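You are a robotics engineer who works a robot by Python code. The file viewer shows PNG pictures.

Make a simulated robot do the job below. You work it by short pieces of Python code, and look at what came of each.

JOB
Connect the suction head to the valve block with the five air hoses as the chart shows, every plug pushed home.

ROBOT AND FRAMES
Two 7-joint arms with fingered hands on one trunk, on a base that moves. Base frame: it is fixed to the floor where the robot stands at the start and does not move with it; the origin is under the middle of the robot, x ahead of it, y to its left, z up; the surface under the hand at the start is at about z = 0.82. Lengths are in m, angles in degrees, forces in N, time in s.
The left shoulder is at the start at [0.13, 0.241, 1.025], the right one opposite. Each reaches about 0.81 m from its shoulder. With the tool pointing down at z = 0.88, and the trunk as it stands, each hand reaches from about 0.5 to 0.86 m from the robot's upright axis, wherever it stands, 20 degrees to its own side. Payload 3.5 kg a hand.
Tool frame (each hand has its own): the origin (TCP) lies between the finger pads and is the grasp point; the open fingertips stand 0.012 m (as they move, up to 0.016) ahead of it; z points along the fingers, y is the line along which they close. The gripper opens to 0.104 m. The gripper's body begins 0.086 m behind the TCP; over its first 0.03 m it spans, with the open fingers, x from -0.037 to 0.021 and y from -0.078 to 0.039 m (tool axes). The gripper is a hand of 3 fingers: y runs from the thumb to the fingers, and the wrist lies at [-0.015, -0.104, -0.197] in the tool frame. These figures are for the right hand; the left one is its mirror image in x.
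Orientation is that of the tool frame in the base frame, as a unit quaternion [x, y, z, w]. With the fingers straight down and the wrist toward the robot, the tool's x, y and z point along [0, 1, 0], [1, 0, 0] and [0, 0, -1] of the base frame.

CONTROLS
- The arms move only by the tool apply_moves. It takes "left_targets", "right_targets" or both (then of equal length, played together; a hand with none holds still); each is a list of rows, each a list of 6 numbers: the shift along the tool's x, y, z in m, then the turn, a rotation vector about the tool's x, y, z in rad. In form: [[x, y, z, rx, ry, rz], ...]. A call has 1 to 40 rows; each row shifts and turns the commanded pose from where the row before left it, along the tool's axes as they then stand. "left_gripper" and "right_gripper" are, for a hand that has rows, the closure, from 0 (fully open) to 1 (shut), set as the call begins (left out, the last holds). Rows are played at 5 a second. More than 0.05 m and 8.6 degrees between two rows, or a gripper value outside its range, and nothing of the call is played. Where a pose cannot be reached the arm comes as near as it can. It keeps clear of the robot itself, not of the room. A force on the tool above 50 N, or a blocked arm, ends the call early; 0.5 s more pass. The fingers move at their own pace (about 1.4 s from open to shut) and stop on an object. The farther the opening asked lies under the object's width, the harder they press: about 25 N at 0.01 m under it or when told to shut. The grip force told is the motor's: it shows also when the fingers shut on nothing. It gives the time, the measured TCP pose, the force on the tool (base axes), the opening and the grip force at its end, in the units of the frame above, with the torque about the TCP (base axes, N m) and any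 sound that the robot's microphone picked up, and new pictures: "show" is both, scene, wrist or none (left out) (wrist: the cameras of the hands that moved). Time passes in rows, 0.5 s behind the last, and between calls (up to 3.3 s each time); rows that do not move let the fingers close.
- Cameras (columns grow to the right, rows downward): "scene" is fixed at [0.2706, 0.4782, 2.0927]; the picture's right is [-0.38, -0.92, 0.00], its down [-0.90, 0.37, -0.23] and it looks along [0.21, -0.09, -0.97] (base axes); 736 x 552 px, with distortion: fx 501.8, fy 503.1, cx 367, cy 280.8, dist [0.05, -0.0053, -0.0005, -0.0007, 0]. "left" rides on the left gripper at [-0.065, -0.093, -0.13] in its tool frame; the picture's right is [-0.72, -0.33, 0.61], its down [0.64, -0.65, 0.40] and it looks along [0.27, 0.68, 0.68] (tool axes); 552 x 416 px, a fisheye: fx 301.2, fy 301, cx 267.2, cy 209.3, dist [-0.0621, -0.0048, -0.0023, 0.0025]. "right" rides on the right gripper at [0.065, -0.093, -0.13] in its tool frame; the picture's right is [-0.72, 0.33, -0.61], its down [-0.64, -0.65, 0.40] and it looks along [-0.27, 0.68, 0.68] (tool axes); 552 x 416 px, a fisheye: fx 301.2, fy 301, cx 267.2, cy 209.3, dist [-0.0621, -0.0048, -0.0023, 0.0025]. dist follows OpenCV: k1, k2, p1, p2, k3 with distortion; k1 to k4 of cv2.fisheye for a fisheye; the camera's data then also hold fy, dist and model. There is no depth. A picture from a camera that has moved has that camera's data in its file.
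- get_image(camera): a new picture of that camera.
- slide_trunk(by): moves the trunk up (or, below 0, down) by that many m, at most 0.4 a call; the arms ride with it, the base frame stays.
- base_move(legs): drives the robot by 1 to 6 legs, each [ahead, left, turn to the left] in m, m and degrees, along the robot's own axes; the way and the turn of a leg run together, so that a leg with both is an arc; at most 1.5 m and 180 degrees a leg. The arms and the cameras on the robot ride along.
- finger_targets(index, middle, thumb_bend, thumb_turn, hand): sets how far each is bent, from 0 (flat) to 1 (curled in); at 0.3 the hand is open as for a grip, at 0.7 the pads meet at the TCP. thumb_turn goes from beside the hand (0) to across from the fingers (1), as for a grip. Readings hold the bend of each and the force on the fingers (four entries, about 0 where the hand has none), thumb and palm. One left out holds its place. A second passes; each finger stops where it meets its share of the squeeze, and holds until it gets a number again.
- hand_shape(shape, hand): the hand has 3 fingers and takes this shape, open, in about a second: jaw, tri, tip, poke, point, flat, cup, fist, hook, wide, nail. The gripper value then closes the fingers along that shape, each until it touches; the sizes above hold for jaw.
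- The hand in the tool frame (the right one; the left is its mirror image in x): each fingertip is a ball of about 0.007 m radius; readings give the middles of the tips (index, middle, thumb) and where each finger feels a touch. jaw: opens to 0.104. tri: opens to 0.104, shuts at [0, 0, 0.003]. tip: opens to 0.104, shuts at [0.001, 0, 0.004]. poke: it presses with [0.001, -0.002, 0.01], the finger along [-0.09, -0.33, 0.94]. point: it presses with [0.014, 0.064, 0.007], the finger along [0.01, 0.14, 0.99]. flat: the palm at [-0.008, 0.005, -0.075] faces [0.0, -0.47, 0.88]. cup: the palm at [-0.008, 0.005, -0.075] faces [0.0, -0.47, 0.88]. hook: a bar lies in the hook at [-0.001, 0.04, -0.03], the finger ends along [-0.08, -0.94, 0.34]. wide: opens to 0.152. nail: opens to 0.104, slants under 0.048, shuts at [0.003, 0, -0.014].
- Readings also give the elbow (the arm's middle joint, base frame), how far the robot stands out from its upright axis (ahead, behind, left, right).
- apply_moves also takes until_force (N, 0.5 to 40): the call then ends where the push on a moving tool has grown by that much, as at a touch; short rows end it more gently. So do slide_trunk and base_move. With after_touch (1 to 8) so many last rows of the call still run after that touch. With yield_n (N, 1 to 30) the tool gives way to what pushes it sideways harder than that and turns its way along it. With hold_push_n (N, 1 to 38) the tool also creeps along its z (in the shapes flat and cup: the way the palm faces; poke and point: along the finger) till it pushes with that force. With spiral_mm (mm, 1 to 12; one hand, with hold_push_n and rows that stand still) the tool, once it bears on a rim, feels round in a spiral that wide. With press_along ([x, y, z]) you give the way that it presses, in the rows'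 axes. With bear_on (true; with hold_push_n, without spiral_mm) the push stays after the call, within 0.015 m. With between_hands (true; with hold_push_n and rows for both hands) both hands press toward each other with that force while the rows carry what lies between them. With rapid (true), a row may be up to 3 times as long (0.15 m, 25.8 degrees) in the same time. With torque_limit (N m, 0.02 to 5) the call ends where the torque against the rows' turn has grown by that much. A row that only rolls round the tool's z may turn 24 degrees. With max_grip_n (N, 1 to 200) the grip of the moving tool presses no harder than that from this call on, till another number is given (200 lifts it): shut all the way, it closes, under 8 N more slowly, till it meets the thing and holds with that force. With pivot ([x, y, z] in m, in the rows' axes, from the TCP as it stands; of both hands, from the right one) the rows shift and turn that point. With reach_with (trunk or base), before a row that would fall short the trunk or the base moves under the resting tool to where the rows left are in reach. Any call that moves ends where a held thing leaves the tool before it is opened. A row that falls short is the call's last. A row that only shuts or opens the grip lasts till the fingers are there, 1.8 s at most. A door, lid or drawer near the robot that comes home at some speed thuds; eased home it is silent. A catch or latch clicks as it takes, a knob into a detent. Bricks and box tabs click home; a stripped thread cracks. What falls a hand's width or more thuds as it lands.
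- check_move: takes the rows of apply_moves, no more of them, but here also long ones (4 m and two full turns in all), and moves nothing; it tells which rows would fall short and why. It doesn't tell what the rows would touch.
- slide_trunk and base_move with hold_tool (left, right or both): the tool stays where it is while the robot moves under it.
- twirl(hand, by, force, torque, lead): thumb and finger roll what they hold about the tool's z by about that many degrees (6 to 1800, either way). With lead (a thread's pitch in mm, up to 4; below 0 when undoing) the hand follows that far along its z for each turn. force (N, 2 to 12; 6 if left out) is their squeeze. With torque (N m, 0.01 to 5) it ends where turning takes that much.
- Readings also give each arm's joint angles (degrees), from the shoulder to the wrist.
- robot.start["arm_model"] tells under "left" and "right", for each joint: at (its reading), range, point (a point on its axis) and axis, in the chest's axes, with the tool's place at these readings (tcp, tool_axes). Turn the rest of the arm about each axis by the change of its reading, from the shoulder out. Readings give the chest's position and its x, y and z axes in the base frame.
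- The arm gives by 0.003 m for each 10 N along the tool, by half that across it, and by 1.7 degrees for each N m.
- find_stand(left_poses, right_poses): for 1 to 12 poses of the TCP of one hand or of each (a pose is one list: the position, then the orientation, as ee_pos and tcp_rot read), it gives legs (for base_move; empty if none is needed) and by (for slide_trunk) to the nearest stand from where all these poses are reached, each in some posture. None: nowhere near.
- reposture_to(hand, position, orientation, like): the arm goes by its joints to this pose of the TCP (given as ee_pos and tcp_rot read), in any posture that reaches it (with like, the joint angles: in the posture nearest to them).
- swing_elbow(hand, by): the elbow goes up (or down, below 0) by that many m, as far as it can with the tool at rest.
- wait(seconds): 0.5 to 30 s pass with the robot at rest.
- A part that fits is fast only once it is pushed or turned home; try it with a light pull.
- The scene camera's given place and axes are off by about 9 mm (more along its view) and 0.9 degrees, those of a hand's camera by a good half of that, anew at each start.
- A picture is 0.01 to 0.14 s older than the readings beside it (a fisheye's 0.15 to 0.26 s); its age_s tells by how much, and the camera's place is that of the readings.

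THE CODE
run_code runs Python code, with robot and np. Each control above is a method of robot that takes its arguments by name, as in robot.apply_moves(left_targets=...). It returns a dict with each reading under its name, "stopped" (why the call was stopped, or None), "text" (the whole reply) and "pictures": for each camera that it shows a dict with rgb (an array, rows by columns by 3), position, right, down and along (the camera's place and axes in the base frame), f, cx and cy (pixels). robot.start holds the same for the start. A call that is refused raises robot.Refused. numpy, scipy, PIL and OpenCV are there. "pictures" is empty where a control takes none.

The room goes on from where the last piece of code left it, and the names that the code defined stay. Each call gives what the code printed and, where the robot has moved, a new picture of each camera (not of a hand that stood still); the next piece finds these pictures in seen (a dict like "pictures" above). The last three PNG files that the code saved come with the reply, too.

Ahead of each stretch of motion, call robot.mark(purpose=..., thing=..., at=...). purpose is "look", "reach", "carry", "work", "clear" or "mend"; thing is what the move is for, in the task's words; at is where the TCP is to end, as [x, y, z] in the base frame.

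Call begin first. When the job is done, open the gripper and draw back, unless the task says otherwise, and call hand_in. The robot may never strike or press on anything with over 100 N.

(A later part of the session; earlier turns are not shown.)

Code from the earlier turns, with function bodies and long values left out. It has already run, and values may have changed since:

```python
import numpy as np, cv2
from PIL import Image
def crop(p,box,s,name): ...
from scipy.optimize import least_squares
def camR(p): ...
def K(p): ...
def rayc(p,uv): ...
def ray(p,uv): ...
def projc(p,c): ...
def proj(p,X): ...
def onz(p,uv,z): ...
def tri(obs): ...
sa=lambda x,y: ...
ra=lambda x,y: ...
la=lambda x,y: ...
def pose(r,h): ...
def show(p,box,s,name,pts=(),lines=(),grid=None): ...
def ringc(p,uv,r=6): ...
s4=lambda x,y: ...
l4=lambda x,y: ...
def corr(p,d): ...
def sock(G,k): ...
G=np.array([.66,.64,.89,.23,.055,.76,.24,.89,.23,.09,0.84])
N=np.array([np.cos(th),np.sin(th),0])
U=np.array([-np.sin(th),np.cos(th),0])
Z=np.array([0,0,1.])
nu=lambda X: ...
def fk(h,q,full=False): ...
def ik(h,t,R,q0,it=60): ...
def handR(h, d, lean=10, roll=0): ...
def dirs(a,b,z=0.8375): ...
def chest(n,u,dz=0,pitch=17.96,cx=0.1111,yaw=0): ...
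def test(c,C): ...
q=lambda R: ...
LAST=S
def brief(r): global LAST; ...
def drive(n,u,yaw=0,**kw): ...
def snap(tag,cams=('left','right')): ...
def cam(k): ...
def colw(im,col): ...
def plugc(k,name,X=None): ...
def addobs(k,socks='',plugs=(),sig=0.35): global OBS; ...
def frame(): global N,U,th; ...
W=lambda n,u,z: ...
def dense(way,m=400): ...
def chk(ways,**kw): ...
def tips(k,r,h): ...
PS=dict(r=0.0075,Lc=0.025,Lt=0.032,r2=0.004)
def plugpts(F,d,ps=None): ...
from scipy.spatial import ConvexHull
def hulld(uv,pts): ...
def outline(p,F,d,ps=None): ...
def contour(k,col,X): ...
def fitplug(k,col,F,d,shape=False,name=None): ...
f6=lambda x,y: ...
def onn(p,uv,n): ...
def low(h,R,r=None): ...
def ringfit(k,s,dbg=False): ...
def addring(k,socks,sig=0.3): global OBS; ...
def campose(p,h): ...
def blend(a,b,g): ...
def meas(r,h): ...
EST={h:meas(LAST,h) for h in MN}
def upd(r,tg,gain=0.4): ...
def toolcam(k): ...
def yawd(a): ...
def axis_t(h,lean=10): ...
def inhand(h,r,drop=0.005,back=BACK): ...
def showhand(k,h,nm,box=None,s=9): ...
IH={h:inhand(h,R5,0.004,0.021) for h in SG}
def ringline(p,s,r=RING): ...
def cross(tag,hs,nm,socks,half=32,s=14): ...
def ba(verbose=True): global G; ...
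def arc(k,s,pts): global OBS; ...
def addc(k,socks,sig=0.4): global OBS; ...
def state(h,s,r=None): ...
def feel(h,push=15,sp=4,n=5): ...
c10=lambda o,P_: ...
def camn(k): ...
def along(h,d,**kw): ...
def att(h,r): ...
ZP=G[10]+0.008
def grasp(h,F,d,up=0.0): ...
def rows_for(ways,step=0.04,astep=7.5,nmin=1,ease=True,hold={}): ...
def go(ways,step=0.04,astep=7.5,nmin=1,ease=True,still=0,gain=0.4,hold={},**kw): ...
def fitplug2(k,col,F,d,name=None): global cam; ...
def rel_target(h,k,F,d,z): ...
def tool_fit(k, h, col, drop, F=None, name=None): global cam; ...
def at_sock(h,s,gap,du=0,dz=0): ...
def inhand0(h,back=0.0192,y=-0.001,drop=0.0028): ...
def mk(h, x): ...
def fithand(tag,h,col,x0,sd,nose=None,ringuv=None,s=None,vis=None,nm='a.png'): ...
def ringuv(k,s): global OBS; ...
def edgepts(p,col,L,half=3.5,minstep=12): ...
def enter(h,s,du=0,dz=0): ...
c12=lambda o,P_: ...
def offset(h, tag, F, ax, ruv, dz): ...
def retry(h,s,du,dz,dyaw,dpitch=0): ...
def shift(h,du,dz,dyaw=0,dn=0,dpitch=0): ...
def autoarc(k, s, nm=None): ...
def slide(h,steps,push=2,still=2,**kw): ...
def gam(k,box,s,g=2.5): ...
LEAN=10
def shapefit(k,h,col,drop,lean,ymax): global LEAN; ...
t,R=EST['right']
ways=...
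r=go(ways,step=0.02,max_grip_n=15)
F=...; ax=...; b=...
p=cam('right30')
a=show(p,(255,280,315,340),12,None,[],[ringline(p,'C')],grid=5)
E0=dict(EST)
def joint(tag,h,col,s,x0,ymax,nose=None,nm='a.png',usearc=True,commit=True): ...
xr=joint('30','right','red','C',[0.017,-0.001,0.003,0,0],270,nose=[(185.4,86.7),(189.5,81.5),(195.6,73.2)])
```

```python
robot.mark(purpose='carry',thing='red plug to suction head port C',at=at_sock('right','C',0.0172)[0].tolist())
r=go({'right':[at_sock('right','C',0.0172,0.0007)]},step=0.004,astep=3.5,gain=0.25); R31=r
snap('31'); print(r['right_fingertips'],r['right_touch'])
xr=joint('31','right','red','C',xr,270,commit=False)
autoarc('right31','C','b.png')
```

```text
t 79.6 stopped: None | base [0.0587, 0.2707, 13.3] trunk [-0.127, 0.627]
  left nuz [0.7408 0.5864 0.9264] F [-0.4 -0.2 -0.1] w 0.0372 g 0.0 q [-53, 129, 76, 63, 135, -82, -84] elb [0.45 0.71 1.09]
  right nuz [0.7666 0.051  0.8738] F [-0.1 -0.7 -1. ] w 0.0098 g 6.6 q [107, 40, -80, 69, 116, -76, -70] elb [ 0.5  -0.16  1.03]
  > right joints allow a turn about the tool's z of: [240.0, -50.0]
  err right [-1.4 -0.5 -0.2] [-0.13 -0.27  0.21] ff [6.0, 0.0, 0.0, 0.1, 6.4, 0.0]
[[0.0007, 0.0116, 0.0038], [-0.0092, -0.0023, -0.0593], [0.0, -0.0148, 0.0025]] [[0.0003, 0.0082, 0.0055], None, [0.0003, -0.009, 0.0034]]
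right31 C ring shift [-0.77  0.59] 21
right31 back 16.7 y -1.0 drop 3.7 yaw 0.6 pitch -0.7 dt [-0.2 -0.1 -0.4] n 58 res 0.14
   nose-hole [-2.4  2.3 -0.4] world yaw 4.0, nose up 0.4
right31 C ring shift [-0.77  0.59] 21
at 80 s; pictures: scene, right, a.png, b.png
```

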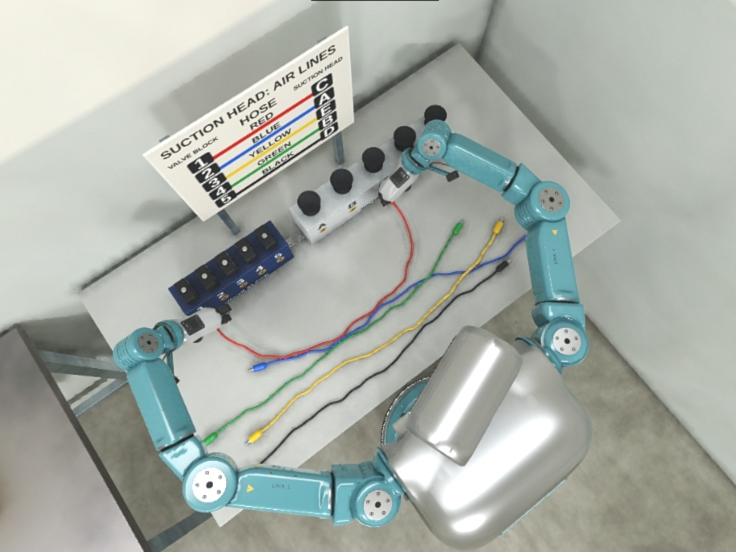

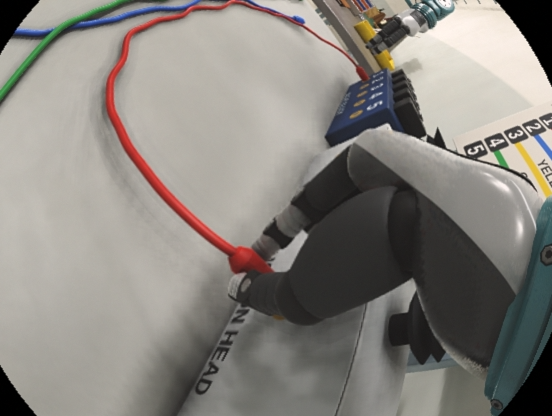

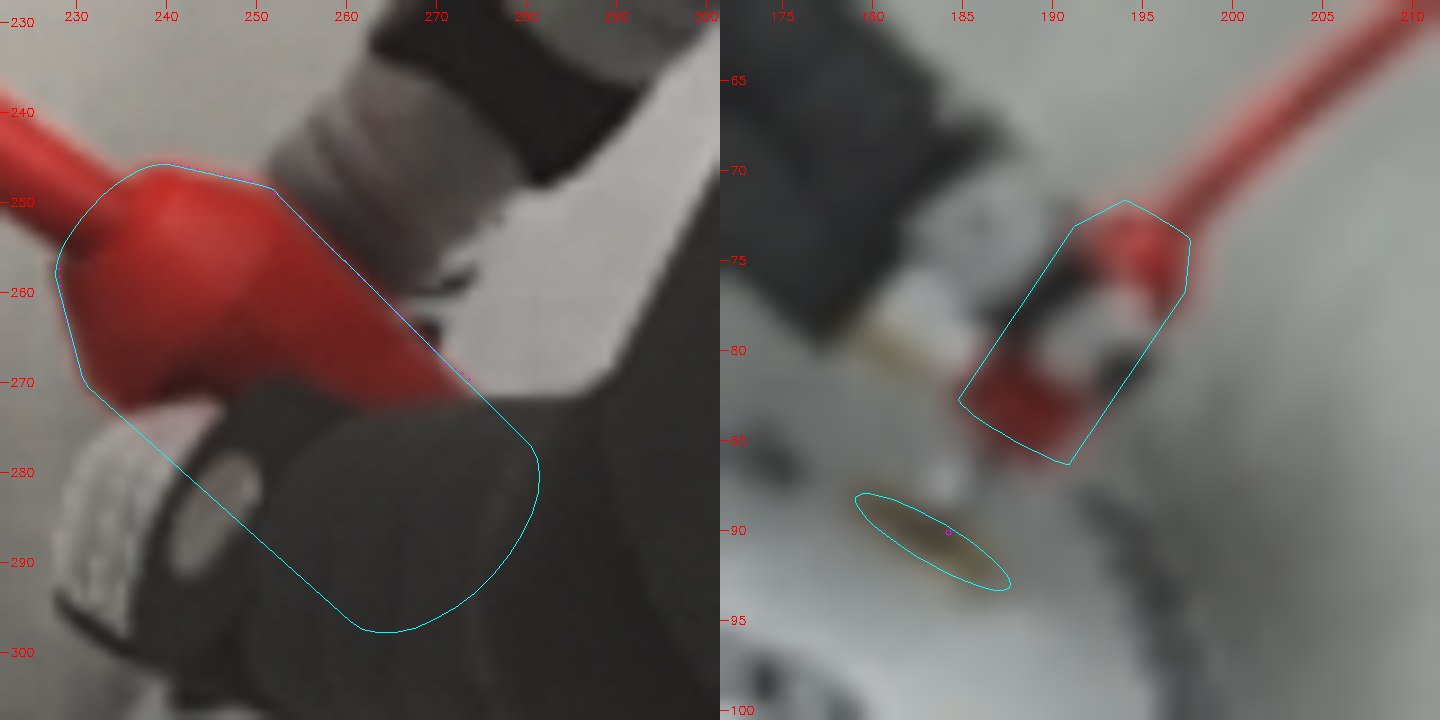

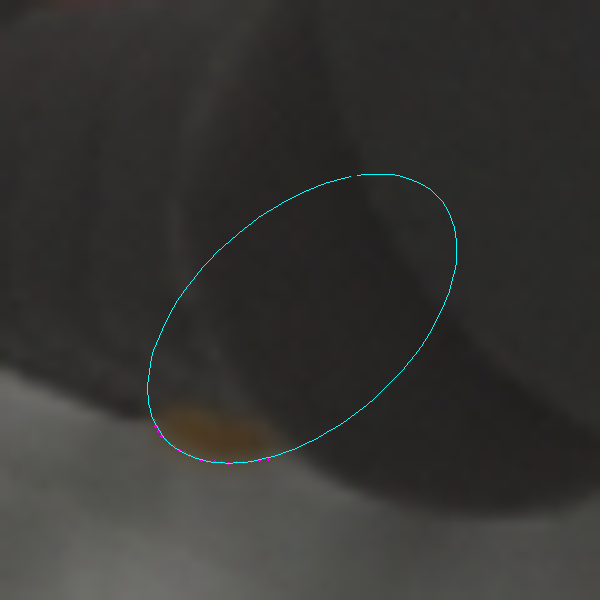

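```python
xr=joint('31','right','red','C',xr,270,nose=[(185.0,88.0),(187.4,84.6),(194.5,74.3)],nm=None)
def enter(h,s,du=0,dz=0,force=3.5,**kw):
    robot.mark(purpose='work',thing='plug into port '+s,at=at_sock(h,s,0.0)[0].tolist())
    r=go({h:[at_sock(h,s,0.0172,du,dz),at_sock(h,s,0.016,du,dz),at_sock(h,s,0.004,du,dz)]},step=0.0015,astep=1.5,ease=False,until_force=force,**kw)
    state(h,s); return r
r=enter('right','C',max_grip_n=7); R32=r
snap('32'); xr=joint('32','right','red','C',xr,270,commit=False)
Image.fromarray(gam('right32',(250,280,310,335),12)).save('b.png')
```

```text
left31 C [-0.3 -0.2]
right31 C ring shift [-0.77  0.59] 21
right31 back 16.8 y -0.9 drop 3.9 yaw 0.1 pitch -1.5 dt [-0.1 -0.  -0.5] n 58 res 0.12
   nose-hole [-2.2  2.2 -0.3] world yaw 3.5, nose up 1.2
t 81.8 stopped: stopped in row 8 (right hand): the force on the tool changed by as much as was asked; the commanded pose now lies on the row's line, as far along as the tool got | base [0.0587, 0.2707, 13.3] trunk [-0.127, 0.627]
  left nuz [0.7408 0.5865 0.9264] F [-0.2  0.5  0. ] w 0.0372 g 0.2 q [-53, 129, 76, 63, 135, -82, -84] elb [0.45 0.71 1.09]
  right nuz [0.7723 0.0511 0.8753] F [-1.   0.3 -0.3] w 0.0092 g 5.5 q [108, 40, -80, 68, 116, -75, -66] elb [ 0.5  -0.16  1.03]
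  > right joints allow a turn about the tool's z of: [230.0, -40.0]
  > stopped in row 8 (right hand): the force on the tool changed by as much as was asked; the commanded pose now lies on the row's line, as far along as the tool got
  est right [0.7722 0.0513 0.8742]
   right front - socket (mm) [-13.3   0.4   0.6] F [-1.   0.3 -0.3] M [ 0.   -0.04  0.02] tips [[0.0002, 0.0126, 0.004], [-0.0077, -0.0033, -0.0559], [0.0001, -0.0152, 0.0034]] [5.1, 0.0, 0.0, 0.1, 5.2, 0.0]
no arc
right32 back 15.1 y -1.5 drop 4.3 yaw 6.7 pitch -2.3 dt [0. 0. 0.] n 61 res 0.16
   nose-hole [-0.2  3.2  0.7] world yaw 6.7, nose up 1.0
at 82 s; pictures: scene, right, a.png, b.png
```

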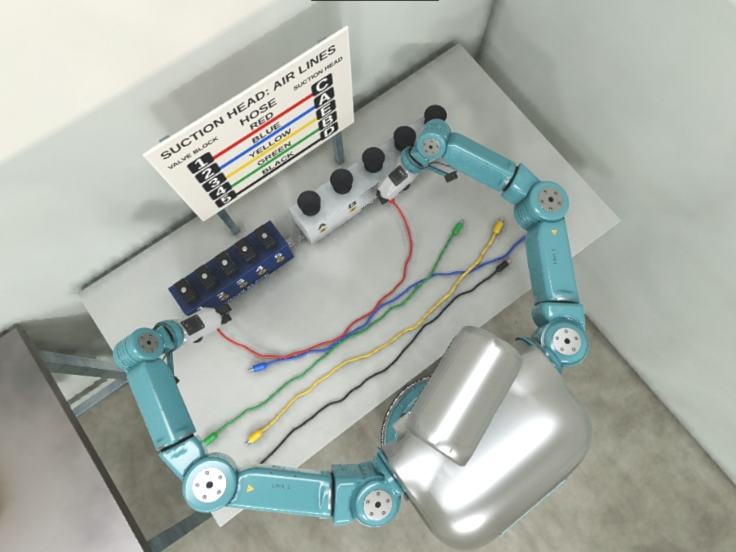

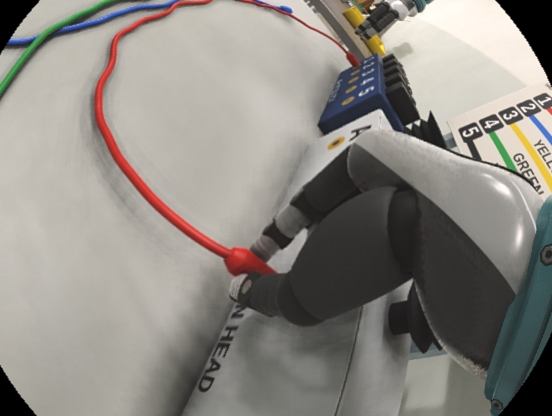

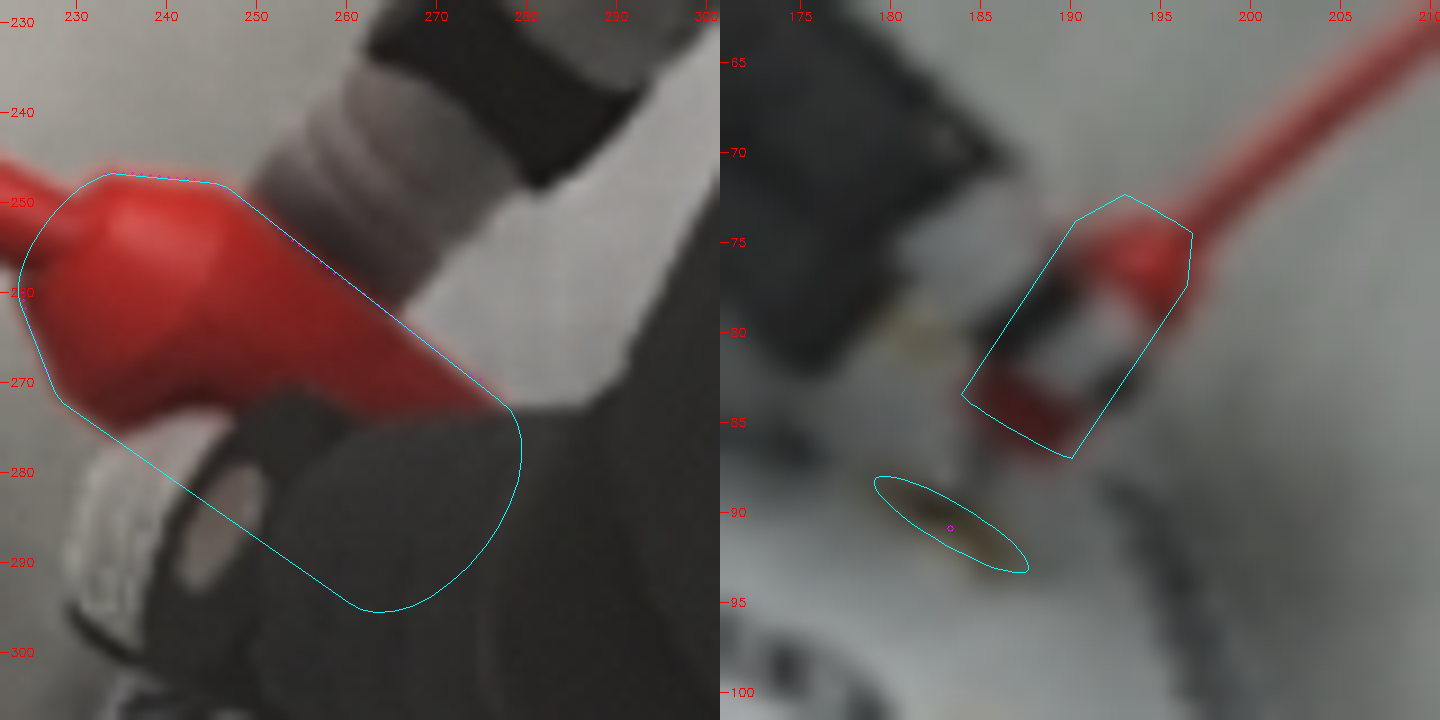

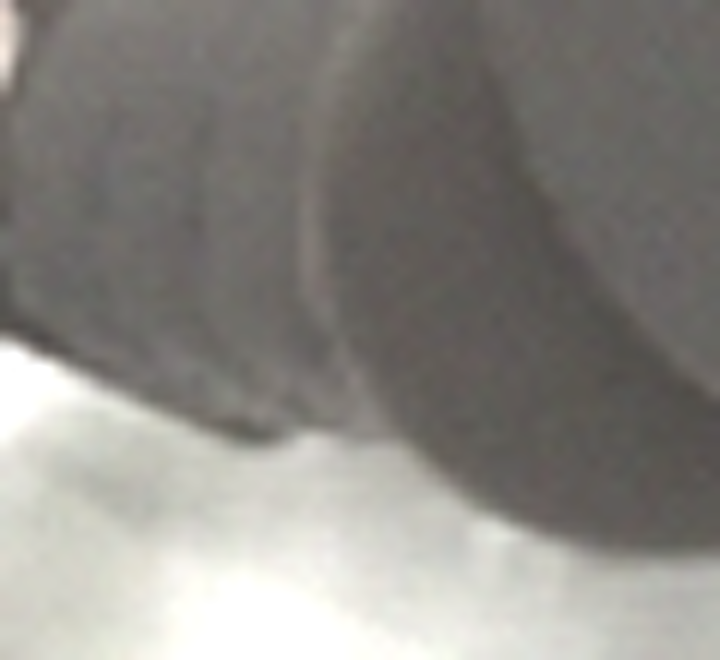

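```python
t,R=EST['right']
robot.mark(purpose='mend',thing='red plug into port C',at=(t-0.002*N).tolist())
r=go({'right':[(t-0.0025*N,R)]},nmin=1,still=2,max_grip_n=200,right_gripper=1,gain=0.2); R33=r
snap('33'); print(r['right_fingertips'],r['right_touch'])
xr=joint('33','right','red','C',[0.015,-0.001,0.003,0.02,-0.05],270,commit=False)
ru=ringuv('left33','C'); show(cam('left33'),(172,68,204,100),30,'b.png',[ru],grid=2)
```

```text
t 82.5 stopped: None | base [0.0587, 0.2707, 13.3] trunk [-0.127, 0.627]
  left nuz [0.7409 0.5865 0.9263] F [-1.2  0.2  0.6] w 0.0372 g 0.1 q [-53, 129, 76, 63, 135, -82, -84] elb [0.45 0.71 1.09]
  right nuz [0.7704 0.0504 0.8753] F [ 0.4 -0.2 -0.7] w 0.0082 g 11.7 q [108, 40, -80, 69, 115, -75, -66] elb [ 0.5  -0.16  1.03]
  > right joints allow a turn about the tool's z of: [230.0, -50.0]
  err right [ 0.4 -0.2  1.2] [-0.03 -0.03  0.03] ff [10.7, 0.1, 0.0, 0.0, 10.6, 0.1]
[[-0.0008, 0.0124, 0.0036], [-0.0073, -0.0018, -0.0584], [-0.0015, -0.0138, 0.004]] [[0.0003, 0.0081, 0.0052], None, [0.0003, -0.0082, 0.0048]]
no arc
right33 back 15.4 y -2.0 drop 3.4 yaw 9.1 pitch -3.8 dt [0. 0. 0.] n 61 res 0.2
   nose-hole [-2.6  4.   2.7] world yaw 9.0, nose up 2.5
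left33 C [0.1 0.1]
at 83 s; pictures: scene, a.png, b.png
```

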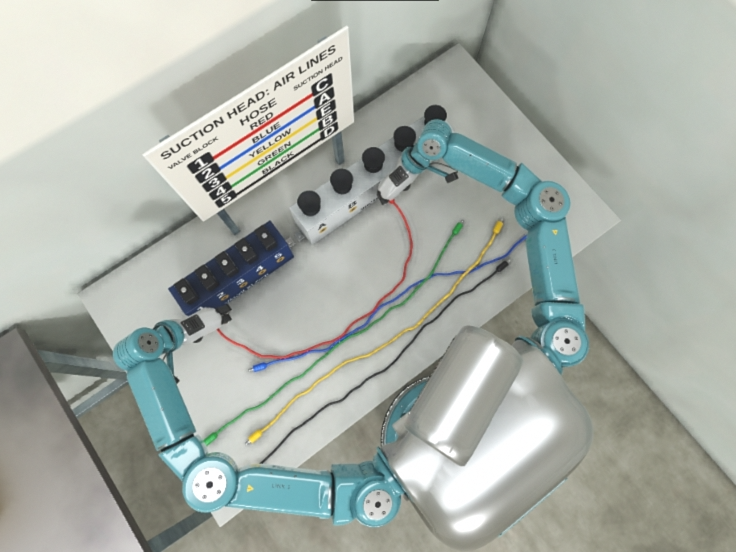

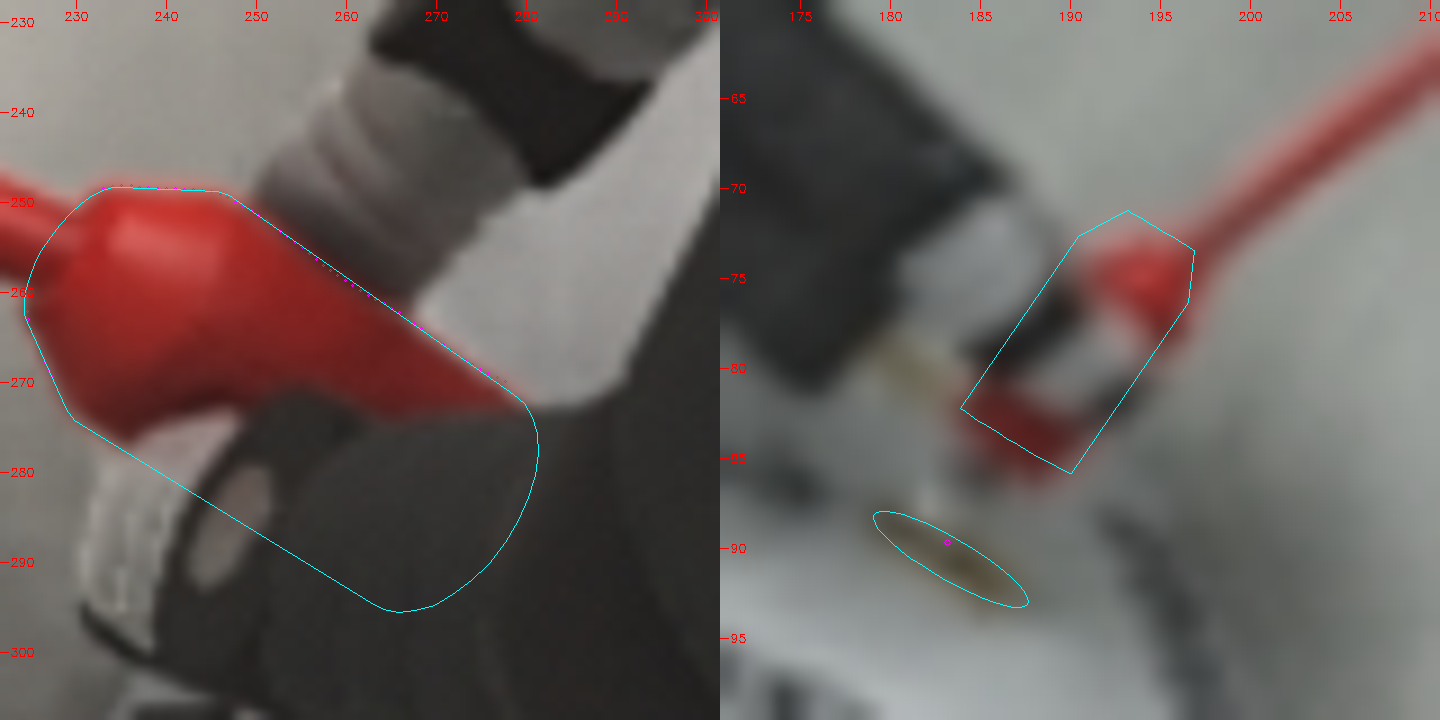

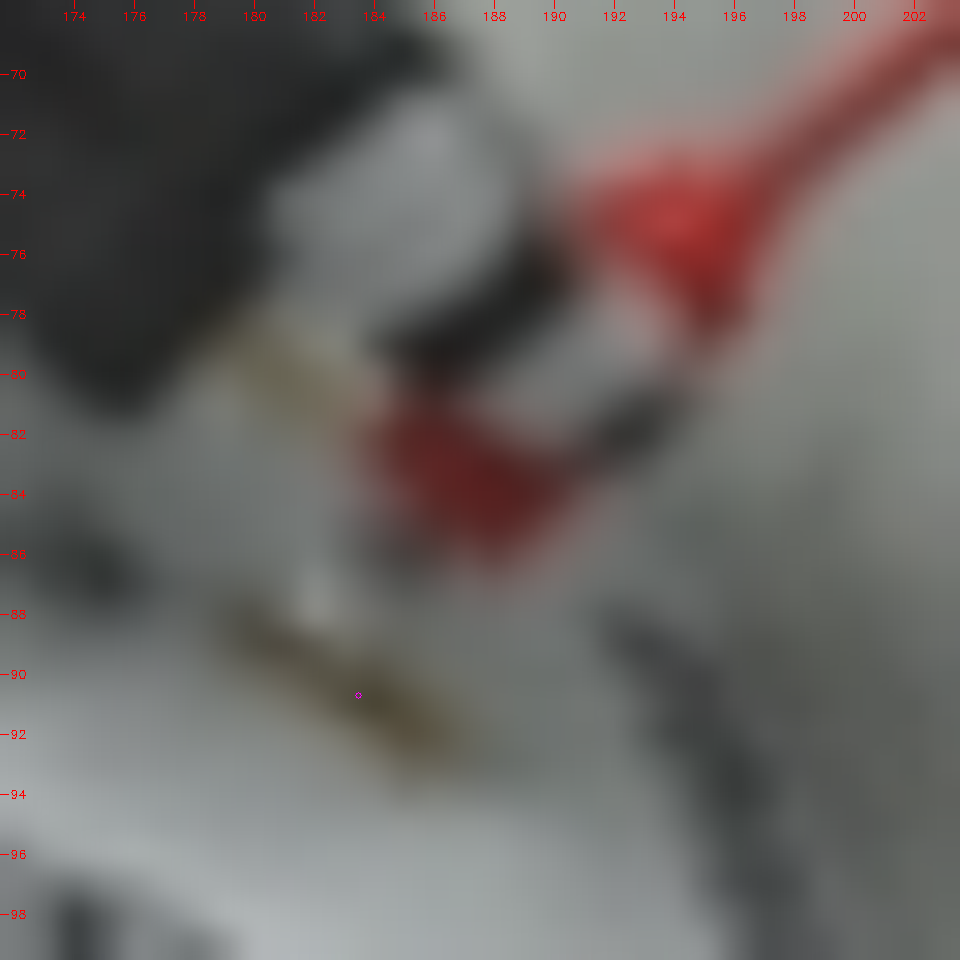

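```python
xr=joint('33','right','red','C',[0.015,-0.001,0.002,0.05,-0.12],270,nose=[(183.3,87.2),(186.6,83.8),(194.2,75.1)],nm=None)
r=go({'right':[at_sock('right','C',0.0172)]},step=0.003,astep=3,gain=0.25); R34=r
snap('34'); print(r['right_fingertips'],r['right_touch'])
xr=joint('34','right','red','C',xr,270,commit=False)
ru=ringuv('left34','C'); show(cam('left34'),(172,68,204,100),30,'b.png',[ru],grid=2)
```

```text
left33 C [0.1 0.1]
no arc
right33 back 15.8 y -2.1 drop 3.2 yaw 5.0 pitch -9.9 dt [ 0.   0.1 -0.5] n 60 res 0.18
   nose-hole [-2.2  1.8  5.6] world yaw 4.9, nose up 8.6
t 84.0 stopped: None | base [0.0587, 0.2707, 13.3] trunk [-0.127, 0.627]
  left nuz [0.7409 0.5865 0.9263] F [-0.   0.3 -0.2] w 0.0372 g 0.0 q [-53, 129, 76, 63, 135, -82, -84] elb [0.45 0.71 1.09]
  right nuz [0.77   0.0504 0.8744] F [ 0.3 -0.2 -0.2] w 0.0079 g 10.9 q [108, 36, -80, 60, 117, -80, -61] elb [ 0.51 -0.14  1.03]
  > right joints allow a turn about the tool's z of: [200.0, -30.0]
  err right [ 0.3 -1.1  1.2] [ 0.03 -0.   -0.19] ff [10.8, 0.0, 0.0, 0.1, 10.7, 0.0]
[[-0.0008, 0.0124, 0.0036], [-0.0073, -0.0018, -0.0584], [-0.0017, -0.0126, 0.0028]] [[0.0005, 0.0079, 0.0052], None, [-0.0015, -0.008, 0.0039]]
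no arc
right34 back 16.4 y -1.9 drop 3.5 yaw 6.7 pitch -10.8 dt [0. 0. 0.] n 62 res 0.34
   nose-hole [-1.6  0.9  0.5] world yaw 1.7, nose up 0.9
left34 C [-0.3 -0.2]
at 84 s; pictures: scene, right, a.png, b.png
```

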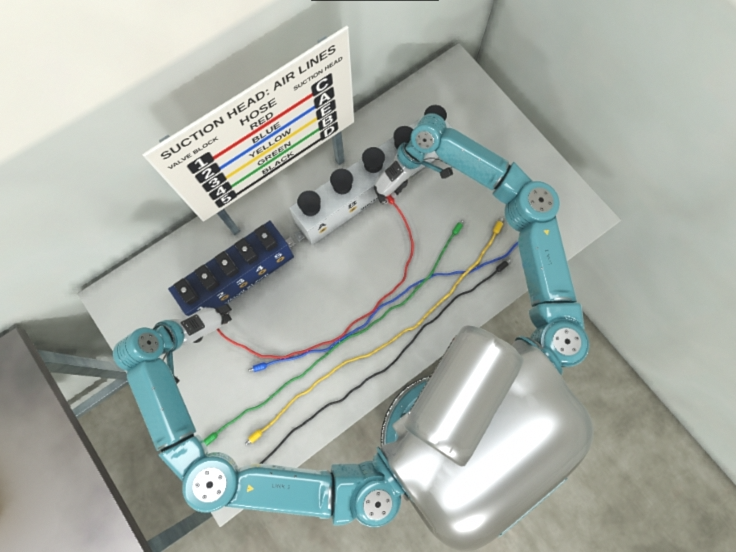

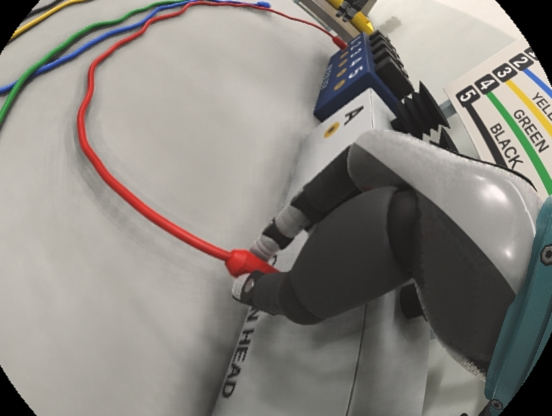

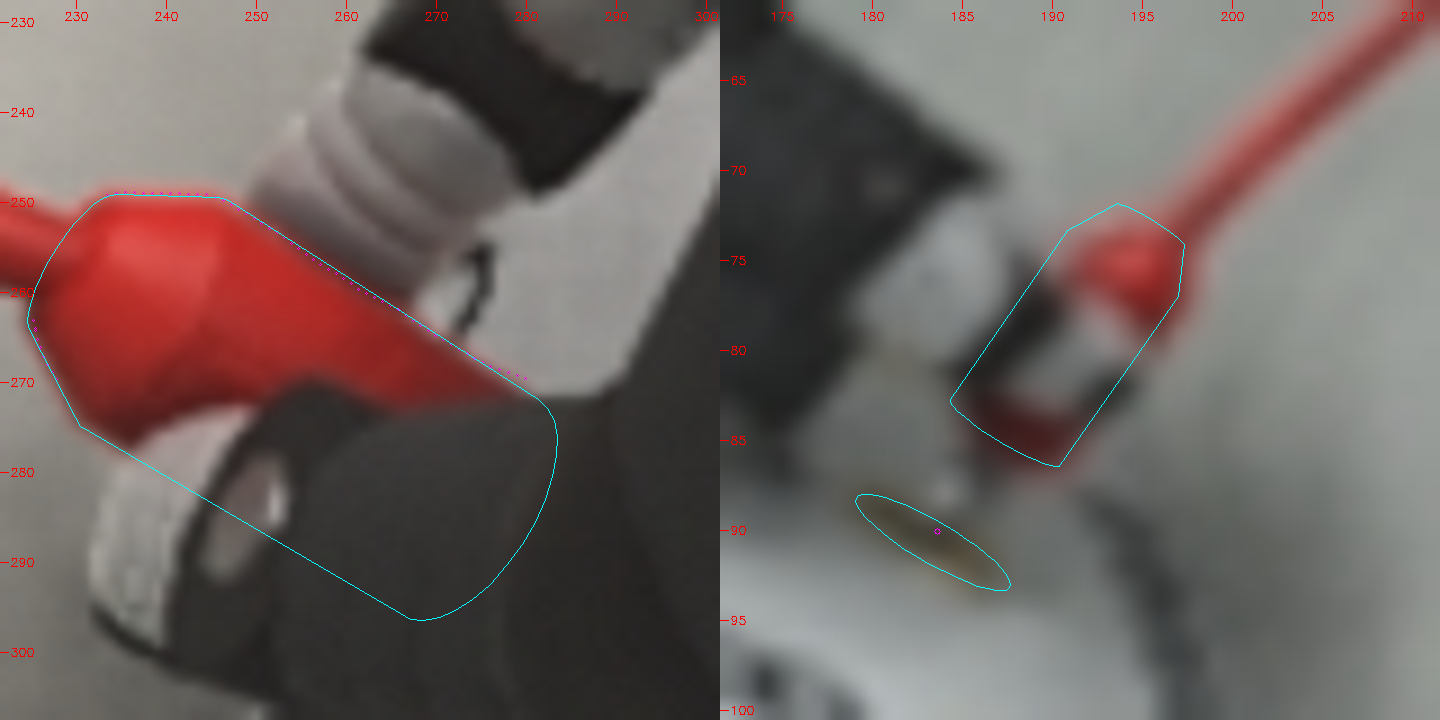

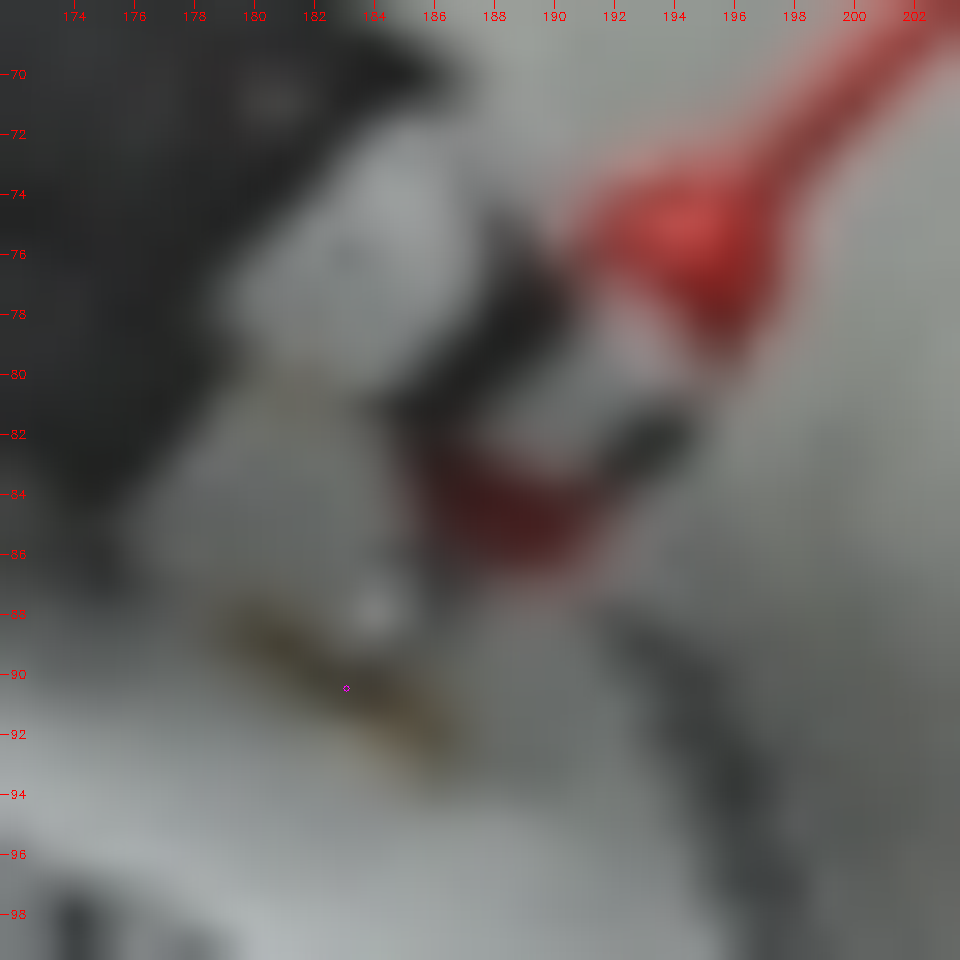

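```python
xr=joint('34','right','red','C',xr,270,nose=[(185.0,88.0),(188.2,84.7),(194.5,75.3)],nm=None)
robot.mark(purpose='work',thing='red plug into port C',at=at_sock('right','C',0.006)[0].tolist())
r=go({'right':[at_sock('right','C',0.0155)]},nmin=2,gain=0.2)
r=feel('right',push=3,sp=3); state('right','C'); R35=r
snap('35'); print(r['right_touch'])
xr=joint('35','right','red','C',xr,270,commit=False)
ru=ringuv('left35','C'); show(cam('left35'),(172,68,204,100),30,'b.png',[ru],grid=2)
```

```text
left34 C [-0.3 -0.2]
no arc
right34 back 16.8 y -1.3 drop 4.4 yaw 6.2 pitch -12.0 dt [ 0.   0.2 -0.9] n 62 res 0.33
   nose-hole [-1.3  1.3 -0.6] world yaw 1.2, nose up 2.1
t 85.1 stopped: None | base [0.0587, 0.2707, 13.3] trunk [-0.127, 0.627]
  left nuz [0.7408 0.5864 0.9264] F [0.6 0.3 0.4] w 0.0372 g 0.1 q [-53, 129, 76, 63, 135, -82, -84] elb [0.45 0.71 1.09]
  right nuz [0.7716 0.0516 0.8753] F [-0.7  0.3  0.7] w 0.0083 g 11.5 q [109, 34, -81, 57, 118, -82, -60] elb [ 0.51 -0.14  1.04]
  > right joints allow a turn about the tool's z of: [200.0, -20.0]
  err right [-0.6 -0.1  1.5] [-0.29  0.1  -0.21] ff [11.0, 0.0, 0.0, 0.1, 11.1, 0.0]
t 92.8 stopped: stopped in row 5 (right hand): the held thing left the tool; the commanded pose is now the measured one | base [0.0587, 0.2707, 13.3] trunk [-0.127, 0.627]
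  left nuz [0.7408 0.5864 0.9264] F [0.6 0.2 0. ] w 0.0372 g 0.1 q [-53, 129, 76, 63, 135, -82, -84] elb [0.45 0.71 1.09]
  right nuz [0.7692 0.0526 0.8734] F [ 0.8  0.1 -0.5] w 0.0 g 7.7 q [108, 34, -80, 58, 117, -82, -60] elb [ 0.51 -0.13  1.03]
  > right joints allow a turn about the tool's z of: [200.0, -20.0]
  > the right tool went since the first touch: [-0.0058, -0.0003, -0.0014]
  > stopped in row 5 (right hand): the held thing left the tool; the commanded pose is now the measured one
  est right [0.7699 0.0532 0.8726]
   right front - socket (mm) [-16.6   1.8  -1.3] F [ 0.8  0.1 -0.5] M [-0.01  0.    0.  ] tips [[0.0004, 0.0071, 0.005], [-0.0092, -0.0043, -0.0474], [-0.0008, -0.0078, 0.0038]] [0.0, 0.0, 0.0, 0.1, 0.0, 0.1]
Traceback (most recent call last):
  File "code68", line 6, in <module>
    snap('35'); print(r['right_touch'])
                      ~^^^^^^^^^^^^^^^
KeyError: 'right_touch'
at 93 s; pictures: scene, right
```

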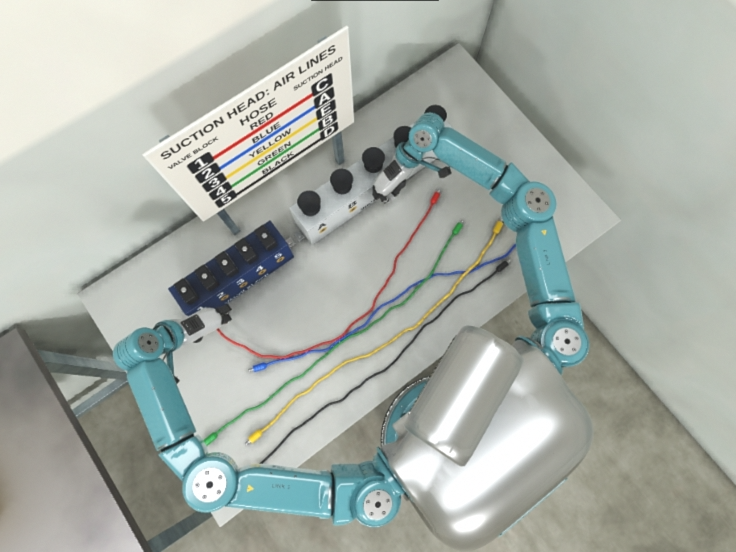

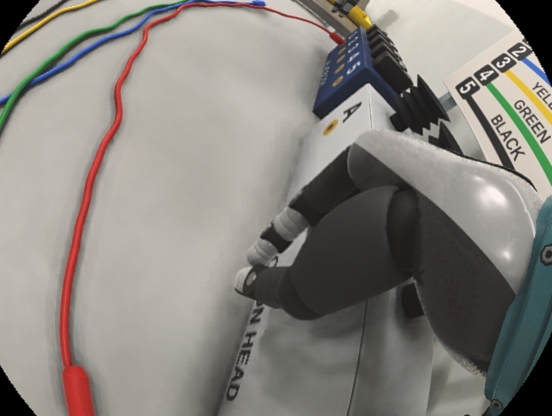

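```python
snap('35',('scene',))
sc=cam('scene35'); X=onz(sc,(435,198),ZP); d=onz(sc,(439,191),ZP)-onz(sc,(431,205),ZP); d/=np.linalg.norm(d)
F,d=fitplug('scene35','red',X+0.015*d,d); F,d=fitplug('right35','red',F,d)
LEAN=2; BACK=0.0165
tg=grasp('right',F,d,0.025); t,R=EST['right']; tl,Rl=EST['left']
ways={'right':[(t+W(-0.025,-0.012,0.008),R),tg],'left':[(W(0.75,0.45,0.92),handR('left',N,10)),(W(0.76,0.325,0.885),handR('left',N,10))]}
rw=chk(ways,step=0.025)
```

```text
scene35 red front [ 0.7166 -0.0707  0.8294] yaw -64.3 rms 0.35 64 
right35 red front [ 0.7214 -0.0691  0.8294] yaw -64.4 rms 0.36 237 
13 rows: left hand would fall short: row 11, 12, 13 (row 11: joint 1, 2 at its end (1 is at the shoulder); short by 0.018 m and 0.0 degrees; another posture of the arm reaches the last pose; with reach_with the robot looks for a place from which the rows are in reach)
left fingertips at the last pose, as now bent (base frame): [[0.668, 0.462, 0.88], [0.684, 0.464, 0.883], [0.662, 0.515, 0.882]]
right fingertips at the last pose, as now bent (base frame): [[0.713, 0.112, 0.854], [0.709, 0.099, 0.907], [0.702, 0.102, 0.855]]
at 93 s; pictures: scene
```

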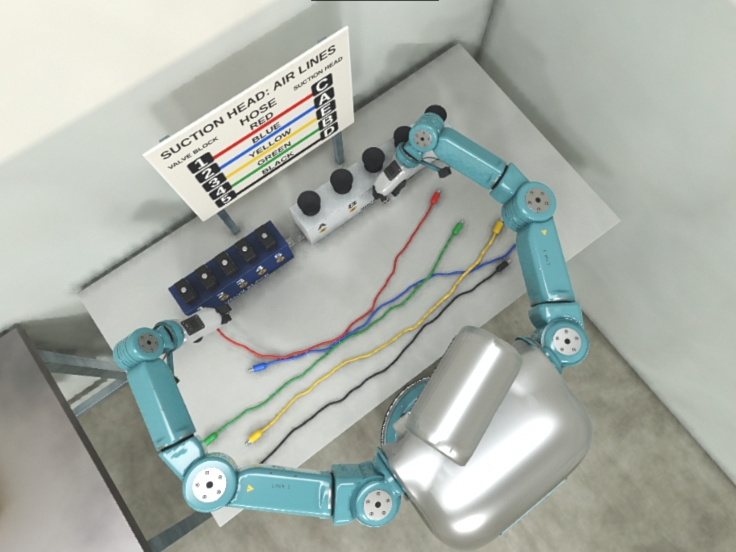

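```python
robot.mark(purpose='mend',thing='fallen red plug',at=tg[0].tolist())
r=brief(robot.hand_shape(shape='jaw',hand='right'))
ways['left']=[(W(0.745,0.48,0.92),handR('left',N,10)),(W(0.75,0.375,0.888),handR('left',N,10))]
rw=chk(ways,step=0.025)
r=go(ways,step=0.025,right_gripper=0.64,max_grip_n=10); R36=r
snap('36'); F,d=fitplug('right36','red',F,d,False,'a.png')
```

```text
t 93.7 stopped: None | base [0.0587, 0.2707, 13.3] trunk [-0.127, 0.627]
  left nuz [0.7409 0.5865 0.9264] F [-0.6 -0.2  0. ] w 0.0372 g 0.0 q [-53, 129, 76, 63, 135, -82, -84] elb [0.45 0.71 1.09]
  right nuz [0.769  0.0525 0.8733] F [-0.2 -0.1  0.7] w 0.0966 g 0.1 q [108, 34, -80, 58, 117, -82, -60] elb [ 0.51 -0.13  1.03]
11 rows: every row is in reach
left fingertips at the last pose, as now bent (base frame): [[0.647, 0.508, 0.883], [0.663, 0.511, 0.886], [0.641, 0.562, 0.885]]
right fingertips at the last pose, as now bent (base frame): [[0.749, 0.148, 0.856], [0.76, 0.135, 0.856], [0.662, 0.071, 0.857]]
t 96.5 stopped: None | base [0.0587, 0.2707, 13.3] trunk [-0.127, 0.627]
  left nuz [0.7504 0.3755 0.8897] F [0.1 0.3 0.7] w 0.0372 g 0.0 q [-55, 146, 73, 78, 131, -57, -61] elb [0.5  0.64 1.1 ]
  right nuz [ 0.7137 -0.055   0.8597] F [-0.3  0.2  0.4] w 0.0378 g 0.0 q [109, 68, -86, 107, 81, -59, 15] elb [ 0.39 -0.26  1.03]
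  > left joints allow a turn about the tool's z of: [0.0, -40.0]
  > right joints allow a turn about the tool's z of: [180.0, -160.0]
  err right [ 0.2 -1.1  0.4] [-0.14 -0.04 -0.16] ff [0.0, 0.0, 0.0, 0.1, 0.1, 0.1]
  err left [0.1 0.2 0.8] [ 0.01  0.09 -0.01] ff [0.1, 0.0, 0.0, 0.0, 0.0, 0.1]
right36 red front [ 0.7171 -0.0733  0.8294] yaw -67.4 rms 0.44 165
at 97 s; pictures: scene, right, left, a.png
```

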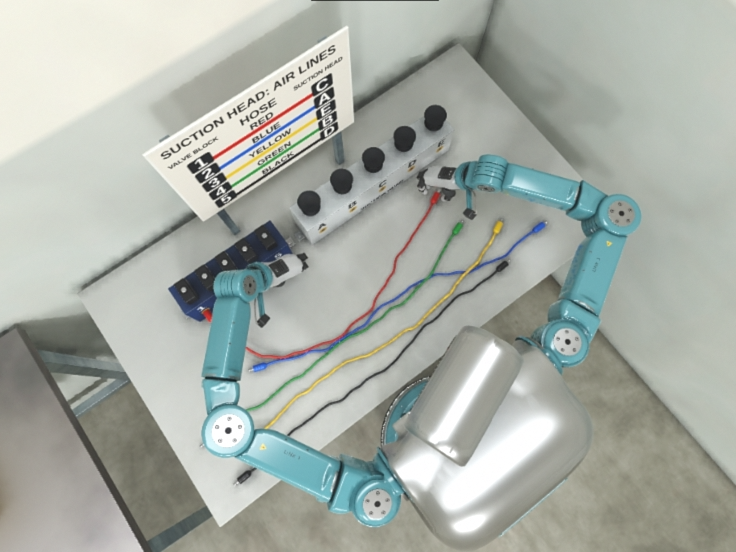

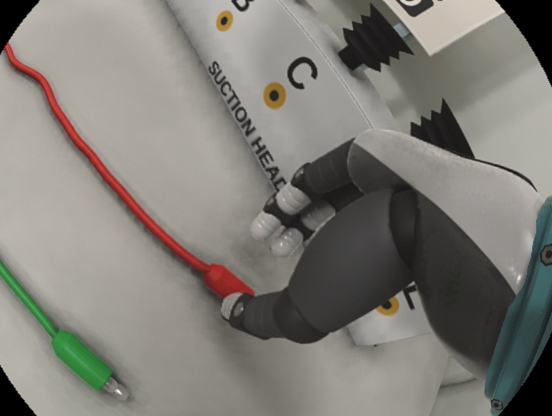

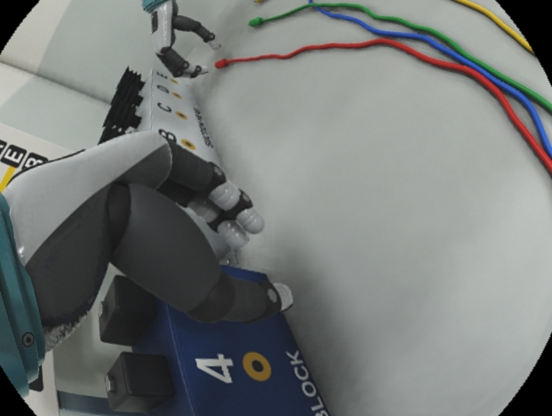

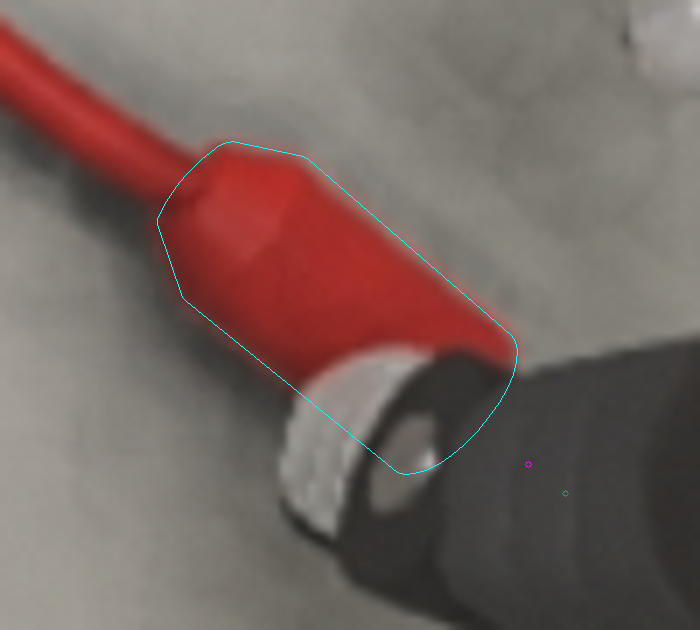

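```python
ZAX=0.8297
def lying(tag,h,col,drop=None,x0=None,nm='a.png'):
    k=h+tag; p=toolcam(k); drop=EST[h][0][2]-ZAX if drop is None else drop
    x=np.array(x0 if x0 is not None else [BACK,0,0.]); un=lambda x:mk(h,[x[0],x[1],drop,x[2],0])
    for half in(9,6,3,2,1.5):
        F,a=un(x); c=edgepts(p,col,outline(p,F,a),half); c=c[np.linalg.norm(c-proj(p,F-a*(PS['Lt']+0.003)),axis=1)>7.5]
        c=c[c[:,1]<((287 if h=='right' else 268) if LAST[h+'_width']<0.06 else 999)]
        s=least_squares(lambda x:hulld(proj(p,plugpts(*un(x))),c),x,x_scale=[.001,.001,.05],loss='cauchy',f_scale=max(.3,half/4)); x=s.x
    F,a=un(x); print(k,'back %.1f side %.1f yaw %.1f (drop %.1f)'%(x[0]*1e3,x[1]*1e3,np.degrees(x[2]),drop*1e3),np.median(np.abs(s.fun)).round(2),len(c))
    m=proj(p,F-0.015*a).astype(int); im=show(p,(m[0]-50,m[1]-50,m[0]+50,m[1]+50),7,nm,[(*u,0.15) for u in c]+[[*proj(p,np.array(ff)),11] for ff in LAST[h+'_fingertips']],[outline(p,F,a)],grid=10)
    t,R=EST[h]; A=R@a; A[2]=0; return t+R@F,A/np.linalg.norm(A),im
def grip_pose(h,F,d,z):
    R=handR(h,d,LEAN); t=F-d*BACK-R[:,1]*YC[h]; t[2]=z; return t,R
YC={'left':0.0,'right':-0.001}
F,d,_=lying('36','right','red',x0=[0.017,-0.003,-0.05],nm=None)
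tg=grip_pose('right',F,d,0.8312)
r=go({'right':[(tg[0]+0.008*Z,tg[1]),tg]},step=0.007,until_force=3,gain=0.2); R37=r
snap('37',('right',)); F,d,_=lying('37','right','red',0.003); print(r['right_fingertips'],r.get('right_touch'))
```

```text
right36 back 16.9 side -5.1 yaw -1.8 (drop 28.8) 0.11 61
t 98.2 stopped: None | base [0.0587, 0.2707, 13.3] trunk [-0.127, 0.627]
  left nuz [0.7504 0.376  0.89  ] F [-0.8  1.   0.8] w 0.0372 g 0.0 q [-55, 146, 73, 78, 131, -57, -61] elb [0.5  0.64 1.1 ]
  right nuz [ 0.7098 -0.0568  0.8321] F [ 0.8 -0.8  0.5] w 0.0378 g 0.0 q [106, 69, -87, 108, 78, -56, 18] elb [ 0.38 -0.26  1.03]
  > right joints allow a turn about the tool's z of: [180.0, -160.0]
  err right [-1.1  0.5  0.8] [0.07 0.34 0.35] ff [0.7, 0.0, 0.0, 0.0, 0.0, 0.0]
right37 back 15.2 side -1.0 yaw 0.9 (drop 3.0) 0.13 115
[[0.0062, 0.0253, 0.0037], [-0.0109, 0.0255, 0.0033], [0.0004, -0.0277, 0.0032]] [[0.0098, 0.0274, 0.0121], None, None]
at 98 s; pictures: scene, right, a.png
```

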